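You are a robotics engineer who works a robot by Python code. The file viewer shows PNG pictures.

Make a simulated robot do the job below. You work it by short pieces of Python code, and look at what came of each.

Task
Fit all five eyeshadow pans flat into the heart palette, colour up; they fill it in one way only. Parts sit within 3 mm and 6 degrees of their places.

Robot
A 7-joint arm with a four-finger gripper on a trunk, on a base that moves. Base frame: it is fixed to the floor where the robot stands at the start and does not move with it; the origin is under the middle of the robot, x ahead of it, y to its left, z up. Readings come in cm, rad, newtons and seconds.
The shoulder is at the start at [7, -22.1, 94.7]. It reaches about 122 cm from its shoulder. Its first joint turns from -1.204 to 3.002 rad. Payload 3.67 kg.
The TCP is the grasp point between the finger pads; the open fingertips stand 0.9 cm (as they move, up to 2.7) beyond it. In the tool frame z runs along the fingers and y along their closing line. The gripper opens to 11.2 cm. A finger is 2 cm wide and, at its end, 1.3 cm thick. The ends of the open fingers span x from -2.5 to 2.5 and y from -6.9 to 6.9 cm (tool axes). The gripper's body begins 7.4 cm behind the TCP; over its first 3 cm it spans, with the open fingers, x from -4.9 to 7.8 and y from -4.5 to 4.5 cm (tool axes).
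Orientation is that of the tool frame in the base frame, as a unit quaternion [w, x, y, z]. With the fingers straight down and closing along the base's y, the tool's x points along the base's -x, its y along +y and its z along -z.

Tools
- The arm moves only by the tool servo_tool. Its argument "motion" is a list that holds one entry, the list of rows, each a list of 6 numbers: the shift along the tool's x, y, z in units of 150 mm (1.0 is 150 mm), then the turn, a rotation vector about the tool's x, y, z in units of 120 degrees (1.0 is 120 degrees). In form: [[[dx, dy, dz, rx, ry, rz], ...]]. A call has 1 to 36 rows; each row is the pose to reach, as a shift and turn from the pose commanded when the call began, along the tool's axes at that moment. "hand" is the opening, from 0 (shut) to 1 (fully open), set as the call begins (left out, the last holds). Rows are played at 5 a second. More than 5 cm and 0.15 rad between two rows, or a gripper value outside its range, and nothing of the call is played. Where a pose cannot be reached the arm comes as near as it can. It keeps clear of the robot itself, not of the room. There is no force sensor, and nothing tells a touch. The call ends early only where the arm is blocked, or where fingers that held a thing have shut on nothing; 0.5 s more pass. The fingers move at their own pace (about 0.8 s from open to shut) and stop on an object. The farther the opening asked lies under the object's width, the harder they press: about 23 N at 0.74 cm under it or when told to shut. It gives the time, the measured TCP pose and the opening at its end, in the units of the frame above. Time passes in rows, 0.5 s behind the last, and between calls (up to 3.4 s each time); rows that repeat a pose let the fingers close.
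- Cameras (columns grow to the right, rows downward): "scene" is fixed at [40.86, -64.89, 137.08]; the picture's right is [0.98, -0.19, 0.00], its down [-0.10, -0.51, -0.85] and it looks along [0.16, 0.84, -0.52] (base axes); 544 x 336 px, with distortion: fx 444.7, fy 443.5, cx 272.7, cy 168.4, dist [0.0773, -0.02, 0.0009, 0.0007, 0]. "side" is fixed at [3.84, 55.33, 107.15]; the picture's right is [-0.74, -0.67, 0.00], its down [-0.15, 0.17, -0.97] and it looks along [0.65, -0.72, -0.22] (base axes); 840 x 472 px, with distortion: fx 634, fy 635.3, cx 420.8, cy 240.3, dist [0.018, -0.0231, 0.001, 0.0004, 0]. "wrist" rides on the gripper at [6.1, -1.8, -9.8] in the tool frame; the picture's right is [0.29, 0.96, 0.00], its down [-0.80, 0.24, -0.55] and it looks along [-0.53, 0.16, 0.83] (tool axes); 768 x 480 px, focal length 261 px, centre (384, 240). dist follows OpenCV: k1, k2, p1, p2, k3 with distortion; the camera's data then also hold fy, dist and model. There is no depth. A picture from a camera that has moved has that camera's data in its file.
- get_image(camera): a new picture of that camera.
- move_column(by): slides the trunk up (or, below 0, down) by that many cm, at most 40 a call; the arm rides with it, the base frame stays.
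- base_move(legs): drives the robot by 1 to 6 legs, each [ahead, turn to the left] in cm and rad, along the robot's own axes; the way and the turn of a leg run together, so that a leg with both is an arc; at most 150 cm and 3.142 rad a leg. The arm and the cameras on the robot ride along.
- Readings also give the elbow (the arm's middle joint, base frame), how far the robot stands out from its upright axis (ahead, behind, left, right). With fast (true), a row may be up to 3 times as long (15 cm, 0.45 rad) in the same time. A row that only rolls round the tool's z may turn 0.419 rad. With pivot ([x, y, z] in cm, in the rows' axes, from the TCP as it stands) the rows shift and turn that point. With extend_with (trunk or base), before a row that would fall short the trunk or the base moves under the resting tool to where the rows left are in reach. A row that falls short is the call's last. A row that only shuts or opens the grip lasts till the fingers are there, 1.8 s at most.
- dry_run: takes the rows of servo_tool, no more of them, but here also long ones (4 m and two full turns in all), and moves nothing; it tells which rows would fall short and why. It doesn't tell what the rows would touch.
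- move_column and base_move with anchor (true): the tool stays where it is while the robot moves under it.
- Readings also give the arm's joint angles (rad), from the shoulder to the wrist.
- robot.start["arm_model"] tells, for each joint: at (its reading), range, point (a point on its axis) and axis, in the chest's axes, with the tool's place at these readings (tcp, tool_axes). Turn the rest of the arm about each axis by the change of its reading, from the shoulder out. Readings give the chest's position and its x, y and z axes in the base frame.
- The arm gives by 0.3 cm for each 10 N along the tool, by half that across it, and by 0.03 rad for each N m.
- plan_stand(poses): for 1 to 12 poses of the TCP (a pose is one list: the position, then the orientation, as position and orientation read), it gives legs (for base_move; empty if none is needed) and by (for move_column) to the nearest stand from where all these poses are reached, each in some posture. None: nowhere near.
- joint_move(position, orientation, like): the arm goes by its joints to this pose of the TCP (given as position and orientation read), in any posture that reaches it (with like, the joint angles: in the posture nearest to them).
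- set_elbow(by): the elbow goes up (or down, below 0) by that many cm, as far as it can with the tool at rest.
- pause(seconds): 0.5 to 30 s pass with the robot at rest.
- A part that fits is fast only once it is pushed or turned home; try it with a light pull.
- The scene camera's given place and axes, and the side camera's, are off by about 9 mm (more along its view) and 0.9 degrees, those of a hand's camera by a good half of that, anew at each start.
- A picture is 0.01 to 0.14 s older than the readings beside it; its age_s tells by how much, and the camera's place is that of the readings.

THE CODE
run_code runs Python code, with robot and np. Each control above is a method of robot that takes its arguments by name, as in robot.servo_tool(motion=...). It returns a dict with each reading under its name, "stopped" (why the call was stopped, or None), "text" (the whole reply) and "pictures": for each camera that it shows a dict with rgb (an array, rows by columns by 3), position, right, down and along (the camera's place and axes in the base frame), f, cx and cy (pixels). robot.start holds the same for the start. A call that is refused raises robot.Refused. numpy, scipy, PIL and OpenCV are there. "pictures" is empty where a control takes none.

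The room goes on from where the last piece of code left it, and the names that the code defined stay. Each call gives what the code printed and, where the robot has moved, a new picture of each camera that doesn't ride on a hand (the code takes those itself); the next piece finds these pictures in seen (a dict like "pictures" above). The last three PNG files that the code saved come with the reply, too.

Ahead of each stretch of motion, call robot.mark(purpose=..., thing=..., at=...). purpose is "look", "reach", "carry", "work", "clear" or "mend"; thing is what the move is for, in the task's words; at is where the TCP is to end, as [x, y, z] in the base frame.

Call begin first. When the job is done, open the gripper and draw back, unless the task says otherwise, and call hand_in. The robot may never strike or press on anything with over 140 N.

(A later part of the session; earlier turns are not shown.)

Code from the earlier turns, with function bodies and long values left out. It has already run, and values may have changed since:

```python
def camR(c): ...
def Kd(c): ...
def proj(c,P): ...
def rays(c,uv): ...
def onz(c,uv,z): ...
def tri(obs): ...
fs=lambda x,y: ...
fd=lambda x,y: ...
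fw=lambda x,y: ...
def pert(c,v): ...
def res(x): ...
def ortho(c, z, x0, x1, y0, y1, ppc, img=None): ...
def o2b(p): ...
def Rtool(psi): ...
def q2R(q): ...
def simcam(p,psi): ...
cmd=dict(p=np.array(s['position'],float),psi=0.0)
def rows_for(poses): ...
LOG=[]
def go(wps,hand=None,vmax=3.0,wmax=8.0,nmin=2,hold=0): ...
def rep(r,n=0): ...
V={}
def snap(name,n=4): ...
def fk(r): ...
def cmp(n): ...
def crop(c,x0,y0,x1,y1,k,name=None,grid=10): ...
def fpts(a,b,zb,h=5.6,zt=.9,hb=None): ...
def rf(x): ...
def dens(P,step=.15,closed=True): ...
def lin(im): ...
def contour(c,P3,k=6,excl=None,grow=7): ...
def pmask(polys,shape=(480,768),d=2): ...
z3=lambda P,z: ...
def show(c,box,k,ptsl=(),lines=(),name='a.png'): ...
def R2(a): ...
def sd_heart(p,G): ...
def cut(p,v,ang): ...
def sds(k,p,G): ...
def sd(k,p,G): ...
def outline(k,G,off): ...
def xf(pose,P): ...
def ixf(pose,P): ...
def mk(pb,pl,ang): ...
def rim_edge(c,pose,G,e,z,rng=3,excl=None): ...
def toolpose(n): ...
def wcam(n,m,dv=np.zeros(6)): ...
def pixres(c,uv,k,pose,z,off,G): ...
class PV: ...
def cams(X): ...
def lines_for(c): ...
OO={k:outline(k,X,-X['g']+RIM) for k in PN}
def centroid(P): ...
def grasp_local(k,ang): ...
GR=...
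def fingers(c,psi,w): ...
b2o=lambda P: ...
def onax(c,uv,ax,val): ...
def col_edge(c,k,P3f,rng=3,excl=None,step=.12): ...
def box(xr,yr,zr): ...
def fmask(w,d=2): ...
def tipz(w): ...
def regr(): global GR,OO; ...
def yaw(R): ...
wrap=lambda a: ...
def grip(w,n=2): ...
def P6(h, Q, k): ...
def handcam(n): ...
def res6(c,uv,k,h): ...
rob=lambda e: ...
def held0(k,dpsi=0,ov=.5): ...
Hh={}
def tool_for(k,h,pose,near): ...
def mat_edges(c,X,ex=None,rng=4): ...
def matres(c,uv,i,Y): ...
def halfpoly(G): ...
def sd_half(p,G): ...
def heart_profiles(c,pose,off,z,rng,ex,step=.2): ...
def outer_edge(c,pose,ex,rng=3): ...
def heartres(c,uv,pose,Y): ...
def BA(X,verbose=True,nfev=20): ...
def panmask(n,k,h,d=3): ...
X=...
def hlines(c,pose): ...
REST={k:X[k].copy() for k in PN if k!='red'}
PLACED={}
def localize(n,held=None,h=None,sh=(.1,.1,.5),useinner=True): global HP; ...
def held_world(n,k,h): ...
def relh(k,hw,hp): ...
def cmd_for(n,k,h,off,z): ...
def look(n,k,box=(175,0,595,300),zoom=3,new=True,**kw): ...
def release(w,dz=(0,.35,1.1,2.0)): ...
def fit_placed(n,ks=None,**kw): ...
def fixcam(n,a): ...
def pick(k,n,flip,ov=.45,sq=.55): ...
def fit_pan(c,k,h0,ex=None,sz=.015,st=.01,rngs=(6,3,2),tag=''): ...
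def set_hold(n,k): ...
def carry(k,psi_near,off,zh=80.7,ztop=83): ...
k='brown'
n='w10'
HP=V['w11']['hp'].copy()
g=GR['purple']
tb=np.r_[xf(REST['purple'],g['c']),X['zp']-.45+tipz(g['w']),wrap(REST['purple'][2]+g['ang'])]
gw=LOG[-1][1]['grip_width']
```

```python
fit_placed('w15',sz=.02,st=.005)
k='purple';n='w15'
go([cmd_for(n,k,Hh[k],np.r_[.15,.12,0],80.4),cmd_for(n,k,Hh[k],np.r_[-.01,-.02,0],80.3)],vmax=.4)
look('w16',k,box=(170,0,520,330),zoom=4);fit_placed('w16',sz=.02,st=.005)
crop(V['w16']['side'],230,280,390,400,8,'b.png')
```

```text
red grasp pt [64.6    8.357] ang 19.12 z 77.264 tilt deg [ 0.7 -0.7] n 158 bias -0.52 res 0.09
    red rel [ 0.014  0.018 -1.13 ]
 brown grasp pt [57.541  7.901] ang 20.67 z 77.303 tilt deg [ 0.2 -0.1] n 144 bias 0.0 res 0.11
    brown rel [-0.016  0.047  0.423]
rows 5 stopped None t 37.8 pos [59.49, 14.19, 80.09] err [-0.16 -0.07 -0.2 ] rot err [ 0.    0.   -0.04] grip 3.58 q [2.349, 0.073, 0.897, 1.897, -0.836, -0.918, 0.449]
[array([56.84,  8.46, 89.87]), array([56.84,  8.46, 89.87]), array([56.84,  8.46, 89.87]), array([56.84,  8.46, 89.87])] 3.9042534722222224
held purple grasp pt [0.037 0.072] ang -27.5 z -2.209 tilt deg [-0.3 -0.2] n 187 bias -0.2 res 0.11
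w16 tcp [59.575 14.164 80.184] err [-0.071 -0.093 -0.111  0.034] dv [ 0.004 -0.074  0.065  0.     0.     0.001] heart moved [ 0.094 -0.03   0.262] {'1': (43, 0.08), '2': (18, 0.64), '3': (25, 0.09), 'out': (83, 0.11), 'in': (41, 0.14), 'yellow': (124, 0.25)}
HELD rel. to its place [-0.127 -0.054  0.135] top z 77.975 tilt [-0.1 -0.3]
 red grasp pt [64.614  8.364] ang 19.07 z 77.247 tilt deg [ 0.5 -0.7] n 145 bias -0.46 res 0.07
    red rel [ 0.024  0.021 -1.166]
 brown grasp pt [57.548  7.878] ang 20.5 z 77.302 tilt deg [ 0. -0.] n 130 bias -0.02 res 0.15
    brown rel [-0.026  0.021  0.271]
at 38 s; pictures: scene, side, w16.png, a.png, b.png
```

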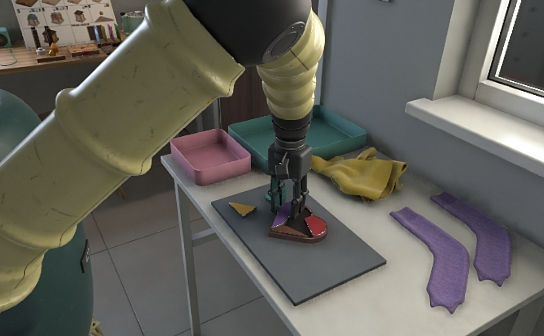

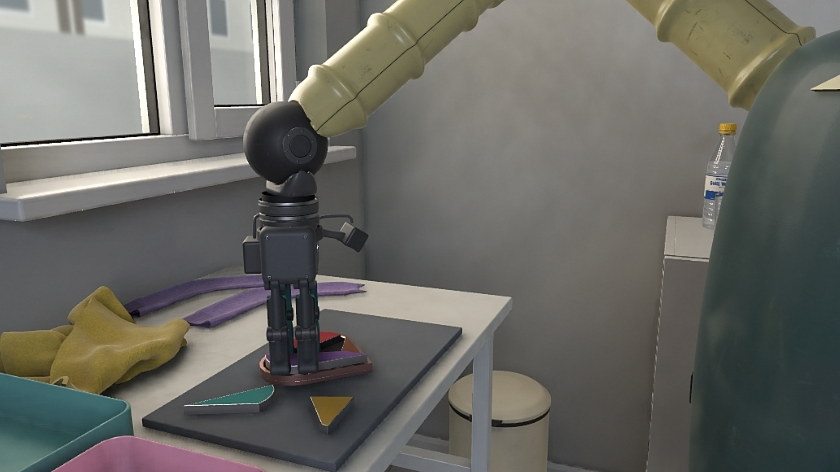

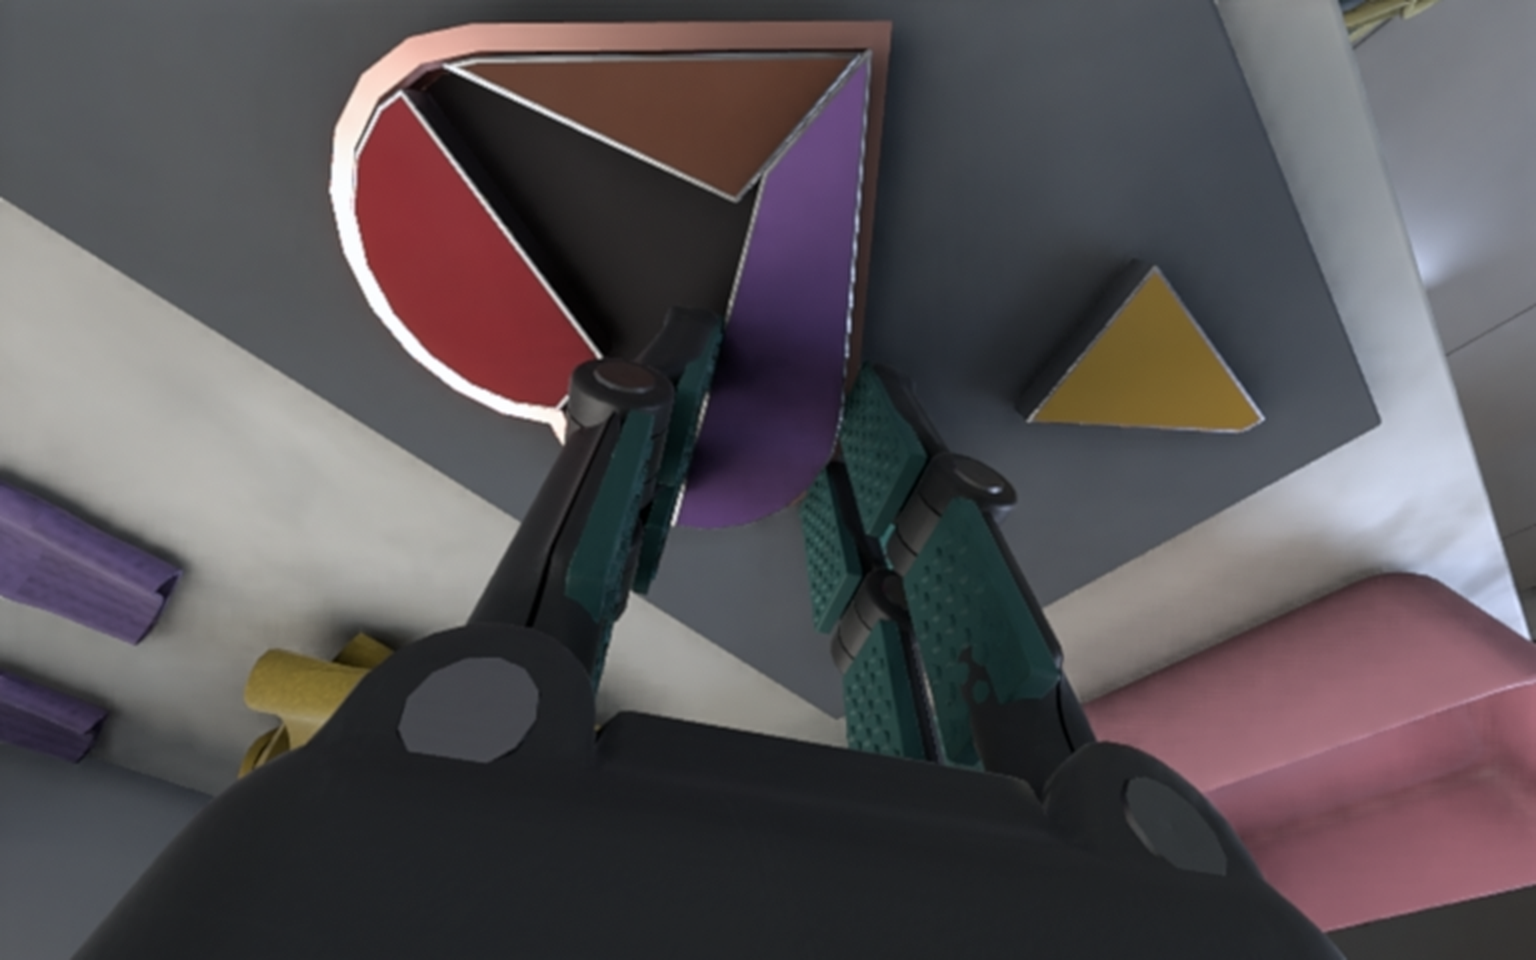

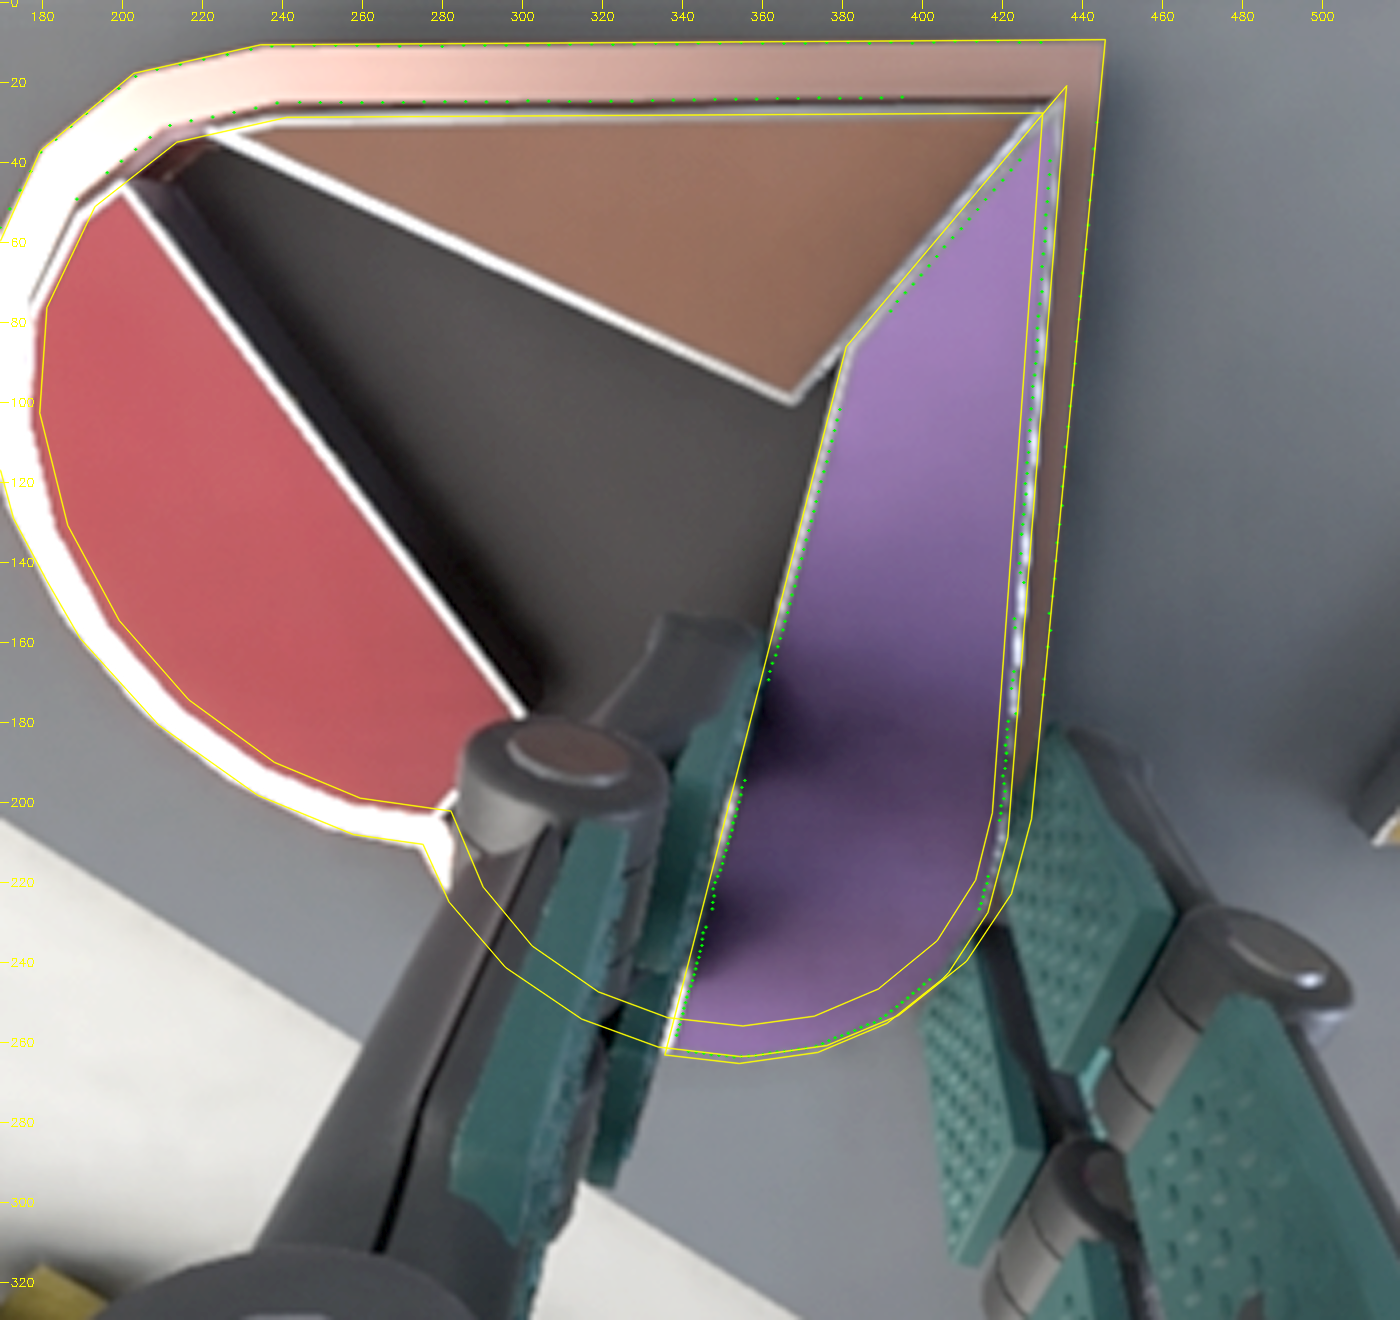

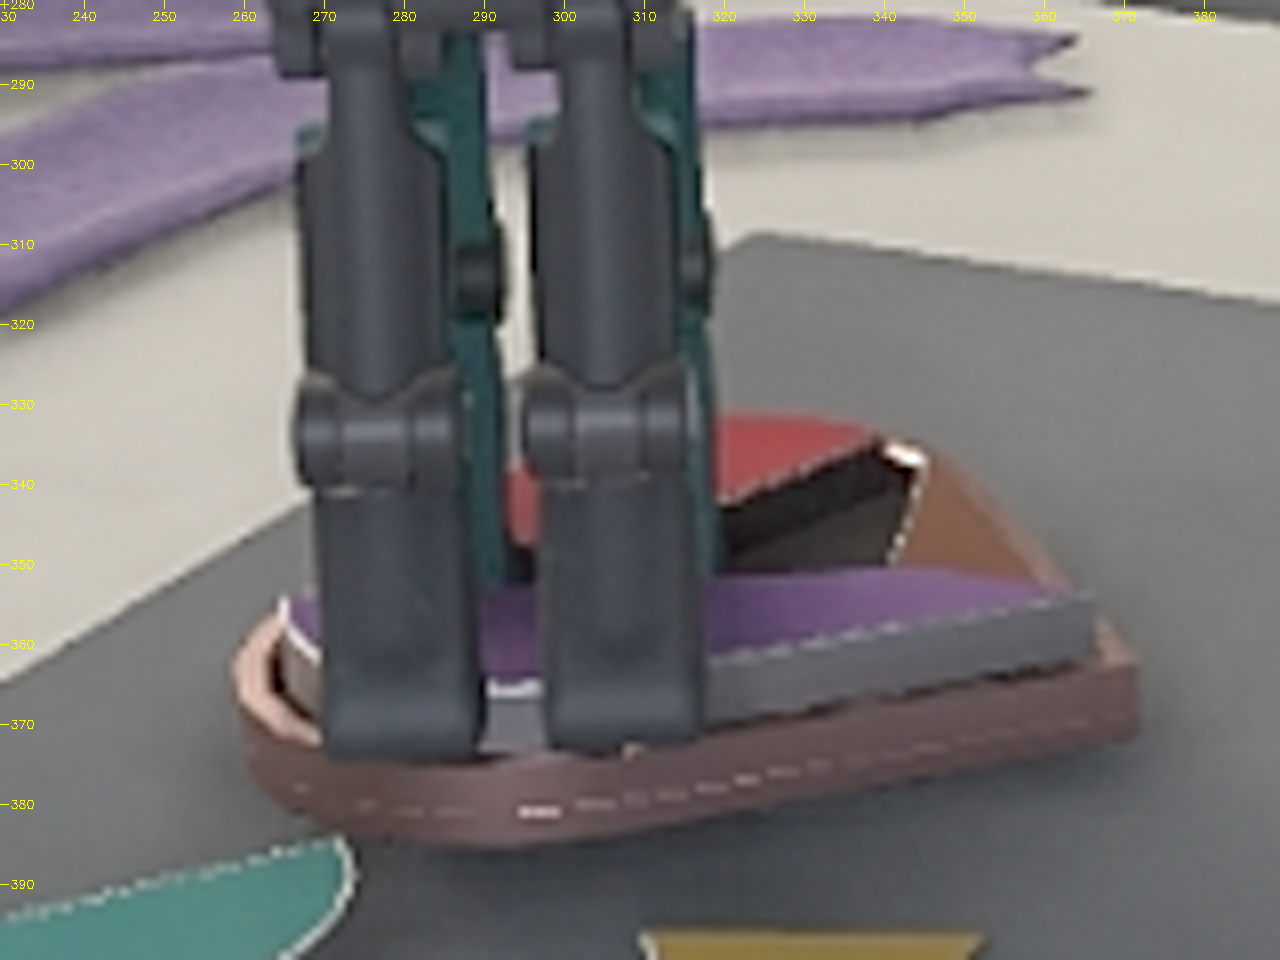

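```python
n='w16'
go([cmd_for(n,k,Hh[k],np.r_[-.02,-.02,0],80.15),cmd_for(n,k,Hh[k],np.r_[0,-.01,0],79.78)],vmax=.25)
look('w17',k,box=(150,0,500,330),zoom=4);fit_placed('w17',sz=.02,st=.005)
crop(V['w17']['side'],230,280,390,400,8,'b.png')
```

```text
rows 4 stopped None t 39.0 pos [59.76, 14.13, 79.9] err [ 0.01 -0.21  0.01] rot err [ 0.05 -0.1   0.1 ] grip 3.58 q [2.346, 0.07, 0.894, 1.894, -0.836, -0.915, 0.447]
[array([57.05,  8.49, 89.73]), array([57.05,  8.49, 89.73]), array([57.05,  8.49, 89.73]), array([57.05,  8.49, 89.73])] 3.2594771773726854
held purple grasp pt [0.037 0.072] ang -27.48 z -2.212 tilt deg [-0.4 -0.2] n 180 bias -0.2 res 0.08
w17 tcp [59.72  14.207 79.91 ] err [-0.032 -0.133  0.019  0.172] dv [-0.058 -0.057 -0.065  0.001  0.001  0.001] heart moved [ 0.093 -0.029  0.246] {'1': (42, 0.08), '2': (18, 0.78), '3': (25, 0.09), 'out': (83, 0.15), 'in': (30, 0.18), 'yellow': (124, 0.29)}
HELD rel. to its place [ 0.024 -0.064  0.175] top z 77.698 tilt [-0.2 -0.4]
 red grasp pt [64.635  8.357] ang 19.03 z 77.231 tilt deg [ 0.4 -0.7] n 147 bias -0.36 res 0.07
    red rel [ 0.042  0.009 -1.181]
 brown grasp pt [57.619  7.842] ang 20.39 z 77.302 tilt deg [-0.1  0.1] n 144 bias 0.02 res 0.1
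    brown rel [ 0.028 -0.038  0.178]
at 39 s; pictures: scene, side, w17.png, a.png, b.png
```

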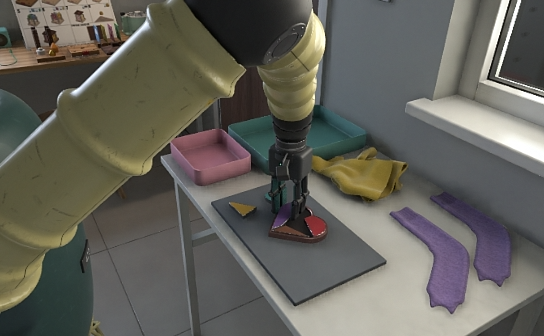

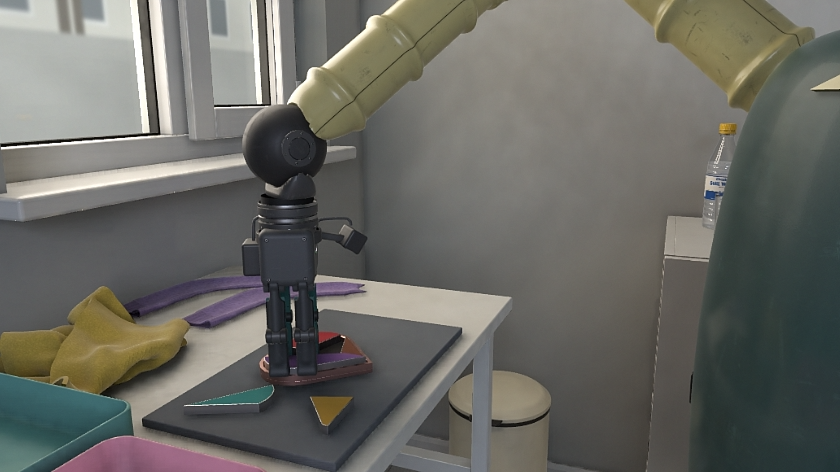

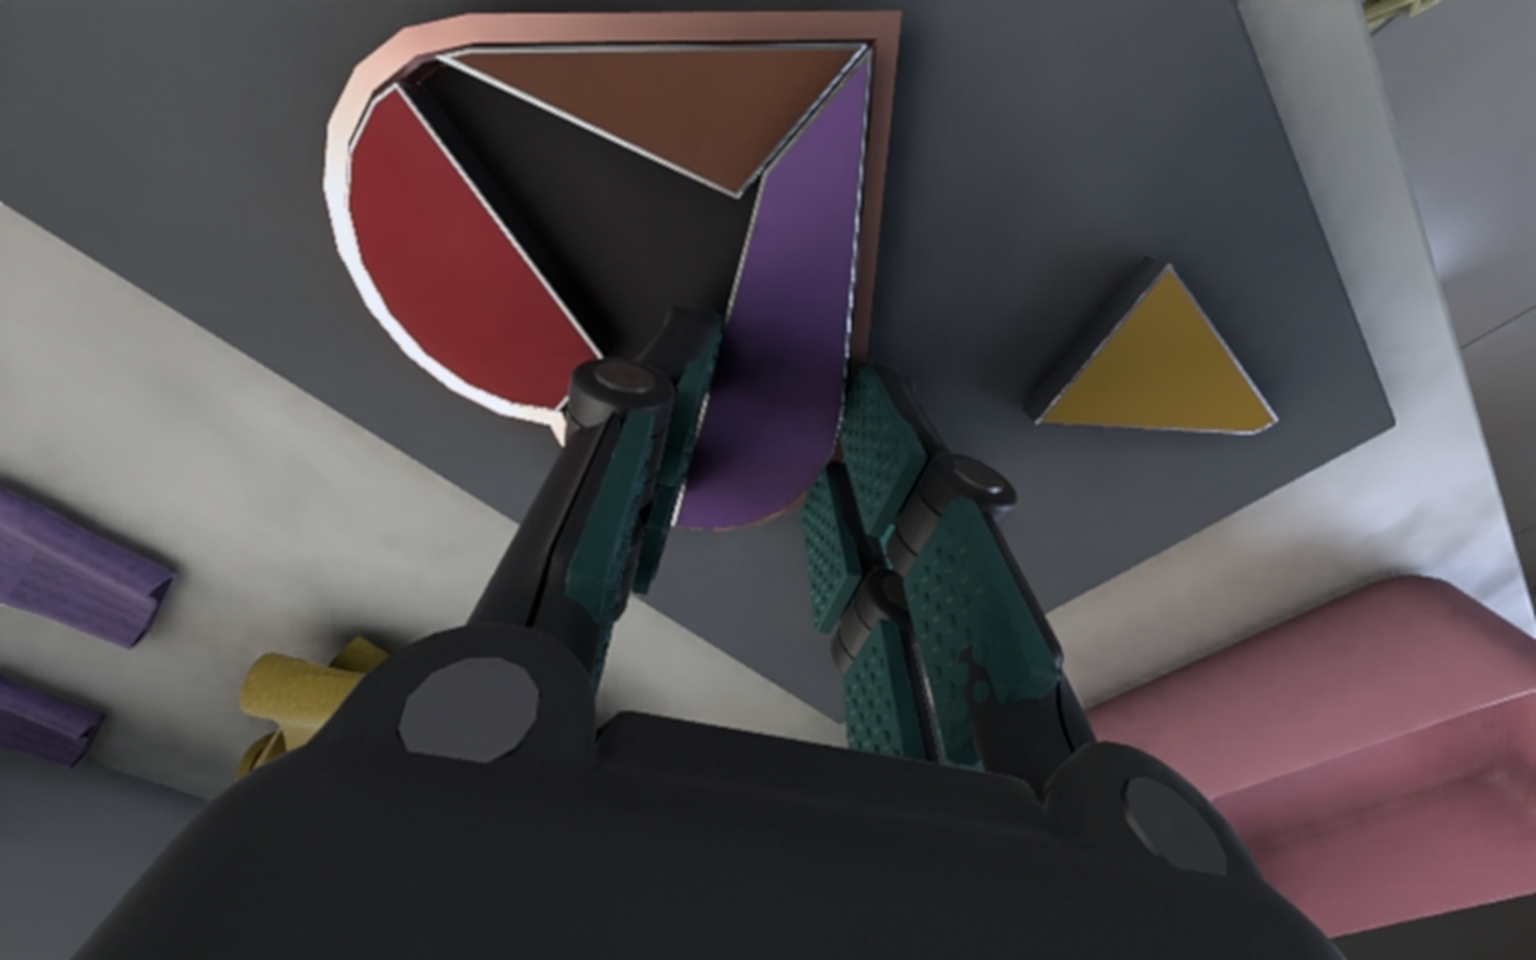

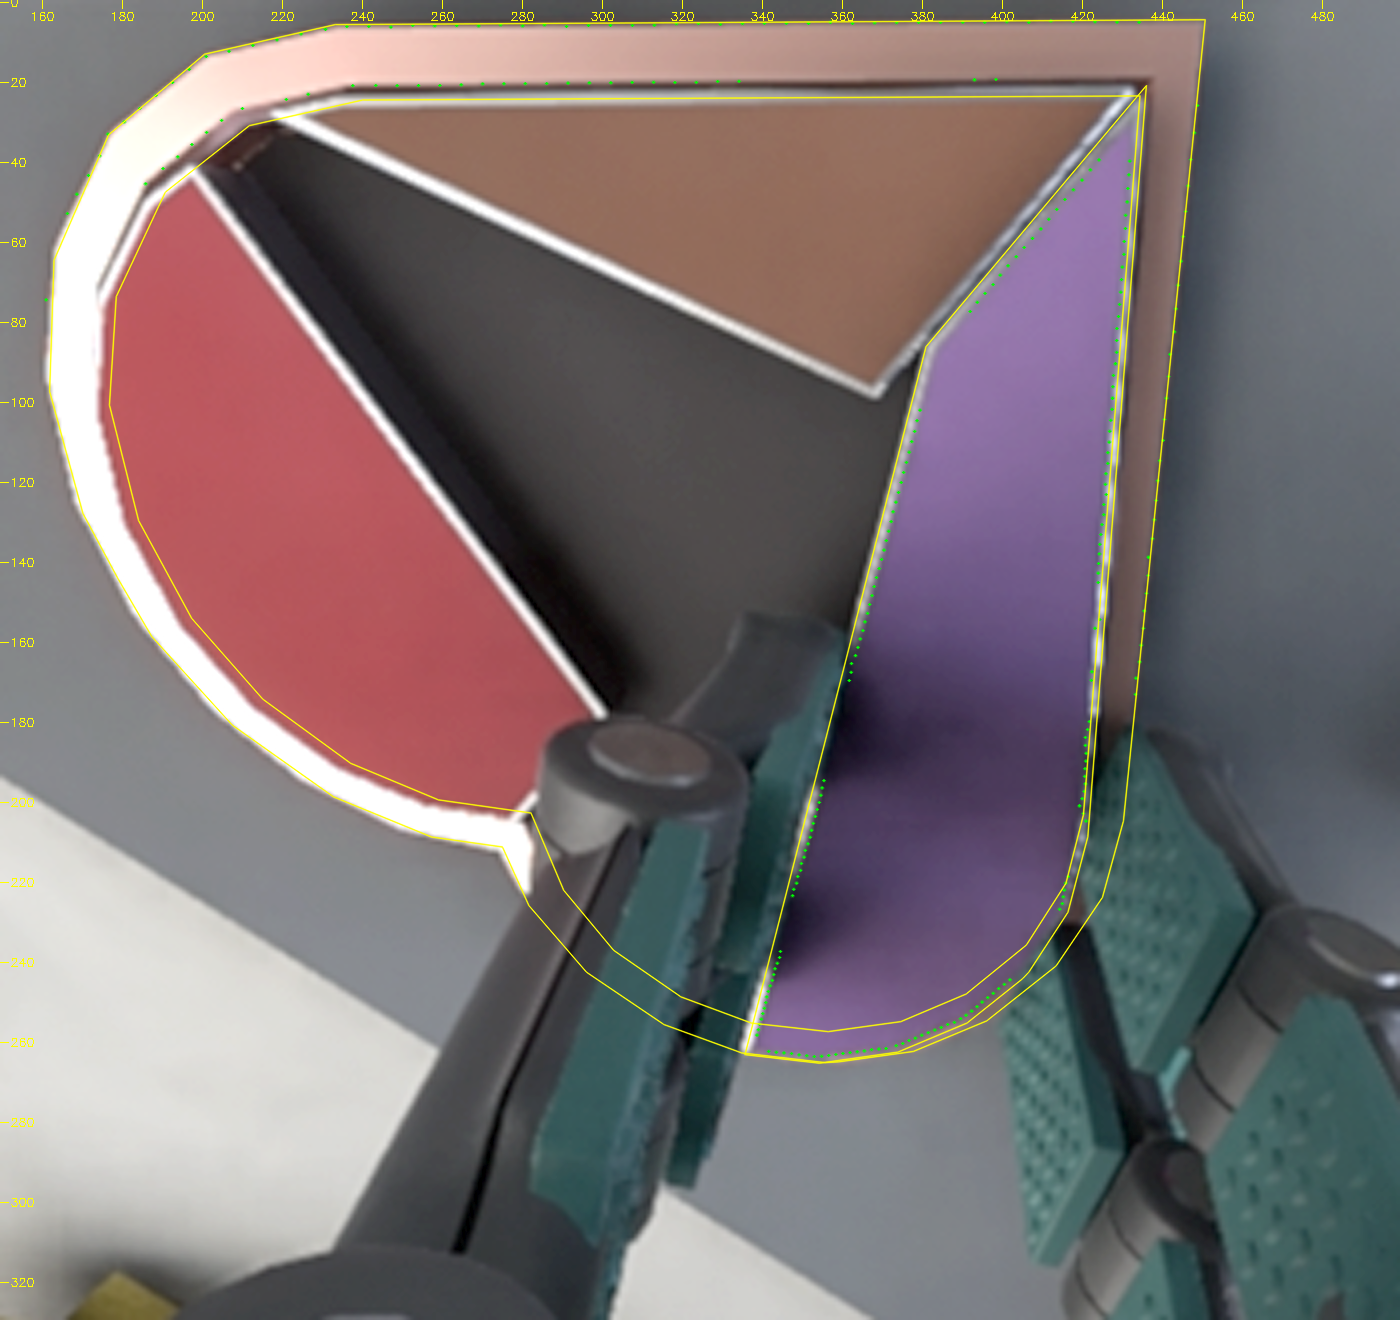

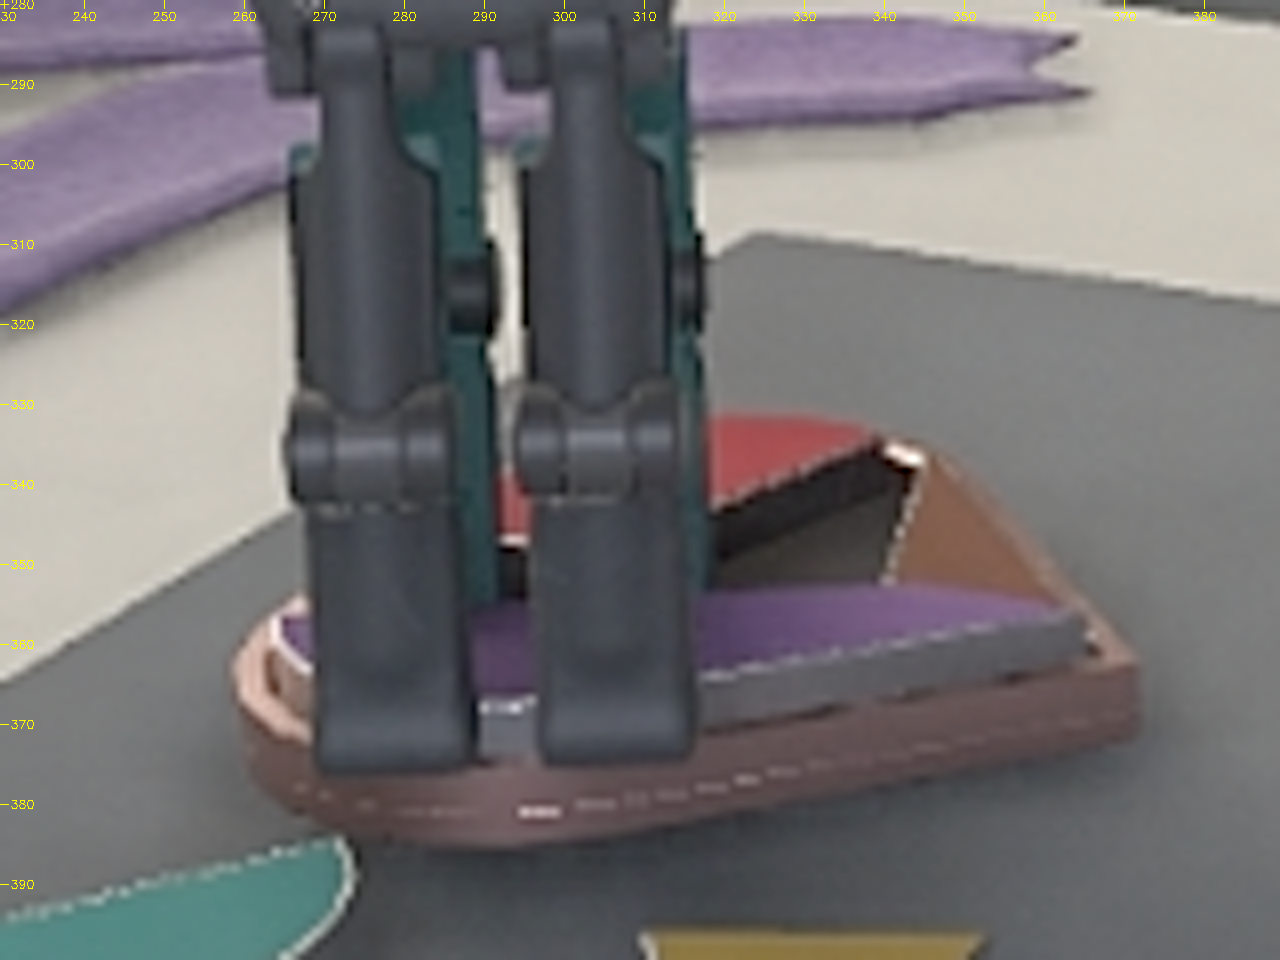

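```python
HP=V['w17']['hp'].copy()
robot.mark(purpose='clear',thing='purple eyeshadow pan',at=[float(a) for a in cmd['p']+[0,0,2]])
release(4.3)
PLACED['purple']=np.r_[HP,77.31,0,0]
def reflat():
    for k in PLACED: PLACED[k][3:]=[77.31,0,0]
reflat();look('w18',None);fit_placed('w18',sz=.05,st=.02)
g=GR['yellow'];Q=(OO['yellow']-g['c'])@R2(g['ang']);vx=Q[Q[:,1].argmax(),0]
g['c']=g['c']+R2(g['ang'])@[vx-1.15,0];g['pen']=0.03;print(((OO['yellow']-g['c'])@R2(g['ang'])).round(2))
tb=np.r_[xf(REST['yellow'],g['c']),X['zp']-.42+tipz(g['w']),wrap(REST['yellow'][2]+g['ang']+180)];print(tb,g)
robot.mark(purpose='reach',thing='yellow eyeshadow pan',at=[float(a) for a in tb[:3]])
go([(tb[0]+.7,tb[1]-.2,82,tb[3]-2),(tb[0],tb[1]+.08,80.5,tb[3])],hand=5.4/11.2,vmax=2.5)
look('w19',None)
```

```text
rows 4 stopped None t 40.7 pos [59.73, 14.14, 81.96] err [-0.02 -0.2   0.07] rot err [0.  0.  0.1] grip 4.29 q [2.358, 0.086, 0.915, 1.887, -0.824, -0.949, 0.438]
[array([57.05,  8.39, 91.6 ]), array([57.05,  8.39, 91.6 ]), array([57.05,  8.39, 91.6 ]), array([57.05,  8.39, 91.6 ])] 5.780178493923611
w18 tcp [59.795 14.146 81.905] err [ 0.043 -0.194  0.014  0.138] dv [ 0.014 -0.026  0.054  0.    -0.     0.001] heart moved [ 0.077 -0.026  0.214] {'1': (48, 0.09), '2': (17, 0.6), '3': (26, 0.1), 'out': (98, 0.12), 'in': (13, 0.13), 'yellow': (124, 0.25)}
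 red grasp pt [64.593  8.384] ang 18.93 z 77.264 tilt deg [-0.4 -1.2] n 135 bias -0.21 res 0.08
    red rel [ 0.028  0.046 -1.254]
 brown grasp pt [57.611  7.843] ang 20.29 z 77.308 tilt deg [-1.1  0.9] n 144 bias -0.0 res 0.13
    brown rel [ 0.035 -0.041  0.11 ]
 purple grasp pt [59.694 14.311] ang 20.01 z 77.309 tilt deg [-0.2 -0.1] n 224 bias -0.2 res 0.12
    purple rel [ 0.046 -0.039 -0.176]
[[-3.82 -2.26]
 [-3.8  -1.76]
 [-3.74 -1.6 ]
 [-3.66 -1.49]
 [ 1.15  2.27]
 [ 2.44 -2.27]]
[ 50.55509303  17.61077035  79.04011722 114.06809588] {'c': array([ 5.52794482, -1.76772072]), 'w': np.float64(4.539487518598294), 'pen': 0.03, 'sg': 1, 'ang': np.float64(74.10303713116762), 'com': array([-1.10952212, -0.73138622]), 'flat': (np.float64(-4.642947790842793), np.float64(1.6179444770494187))}
rows 11 stopped None t 43.4 pos [50.34, 17.6, 80.42] err [-0.22 -0.09 -0.08] rot err [ 0.03 -0.16  0.11] grip 5.41 q [2.234, 0.113, 1.136, 2.023, -1.047, -1.037, -0.38]
[array([54.63, 12.73, 90.26]), array([54.63, 12.73, 90.26]), array([54.63, 12.73, 90.26]), array([54.63, 12.73, 90.26])] 8.280001265914352
w19 tcp [50.486 17.571 80.521] err [-0.07  -0.12   0.021  0.076] dv [ 0.034  0.033  0.026 -0.001  0.002 -0.001] heart moved [ 0.101 -0.03   0.061] {'1': (18, 0.08), '2': (27, 0.41), '3': (18, 0.37), 'out': (18, 0.29), 'in': (31, 0.07), 'teal': (131, 0.1), 'yellow': (124, 0.46)}
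at 43 s; pictures: scene, side, w18.png, w19.png, a.png
```

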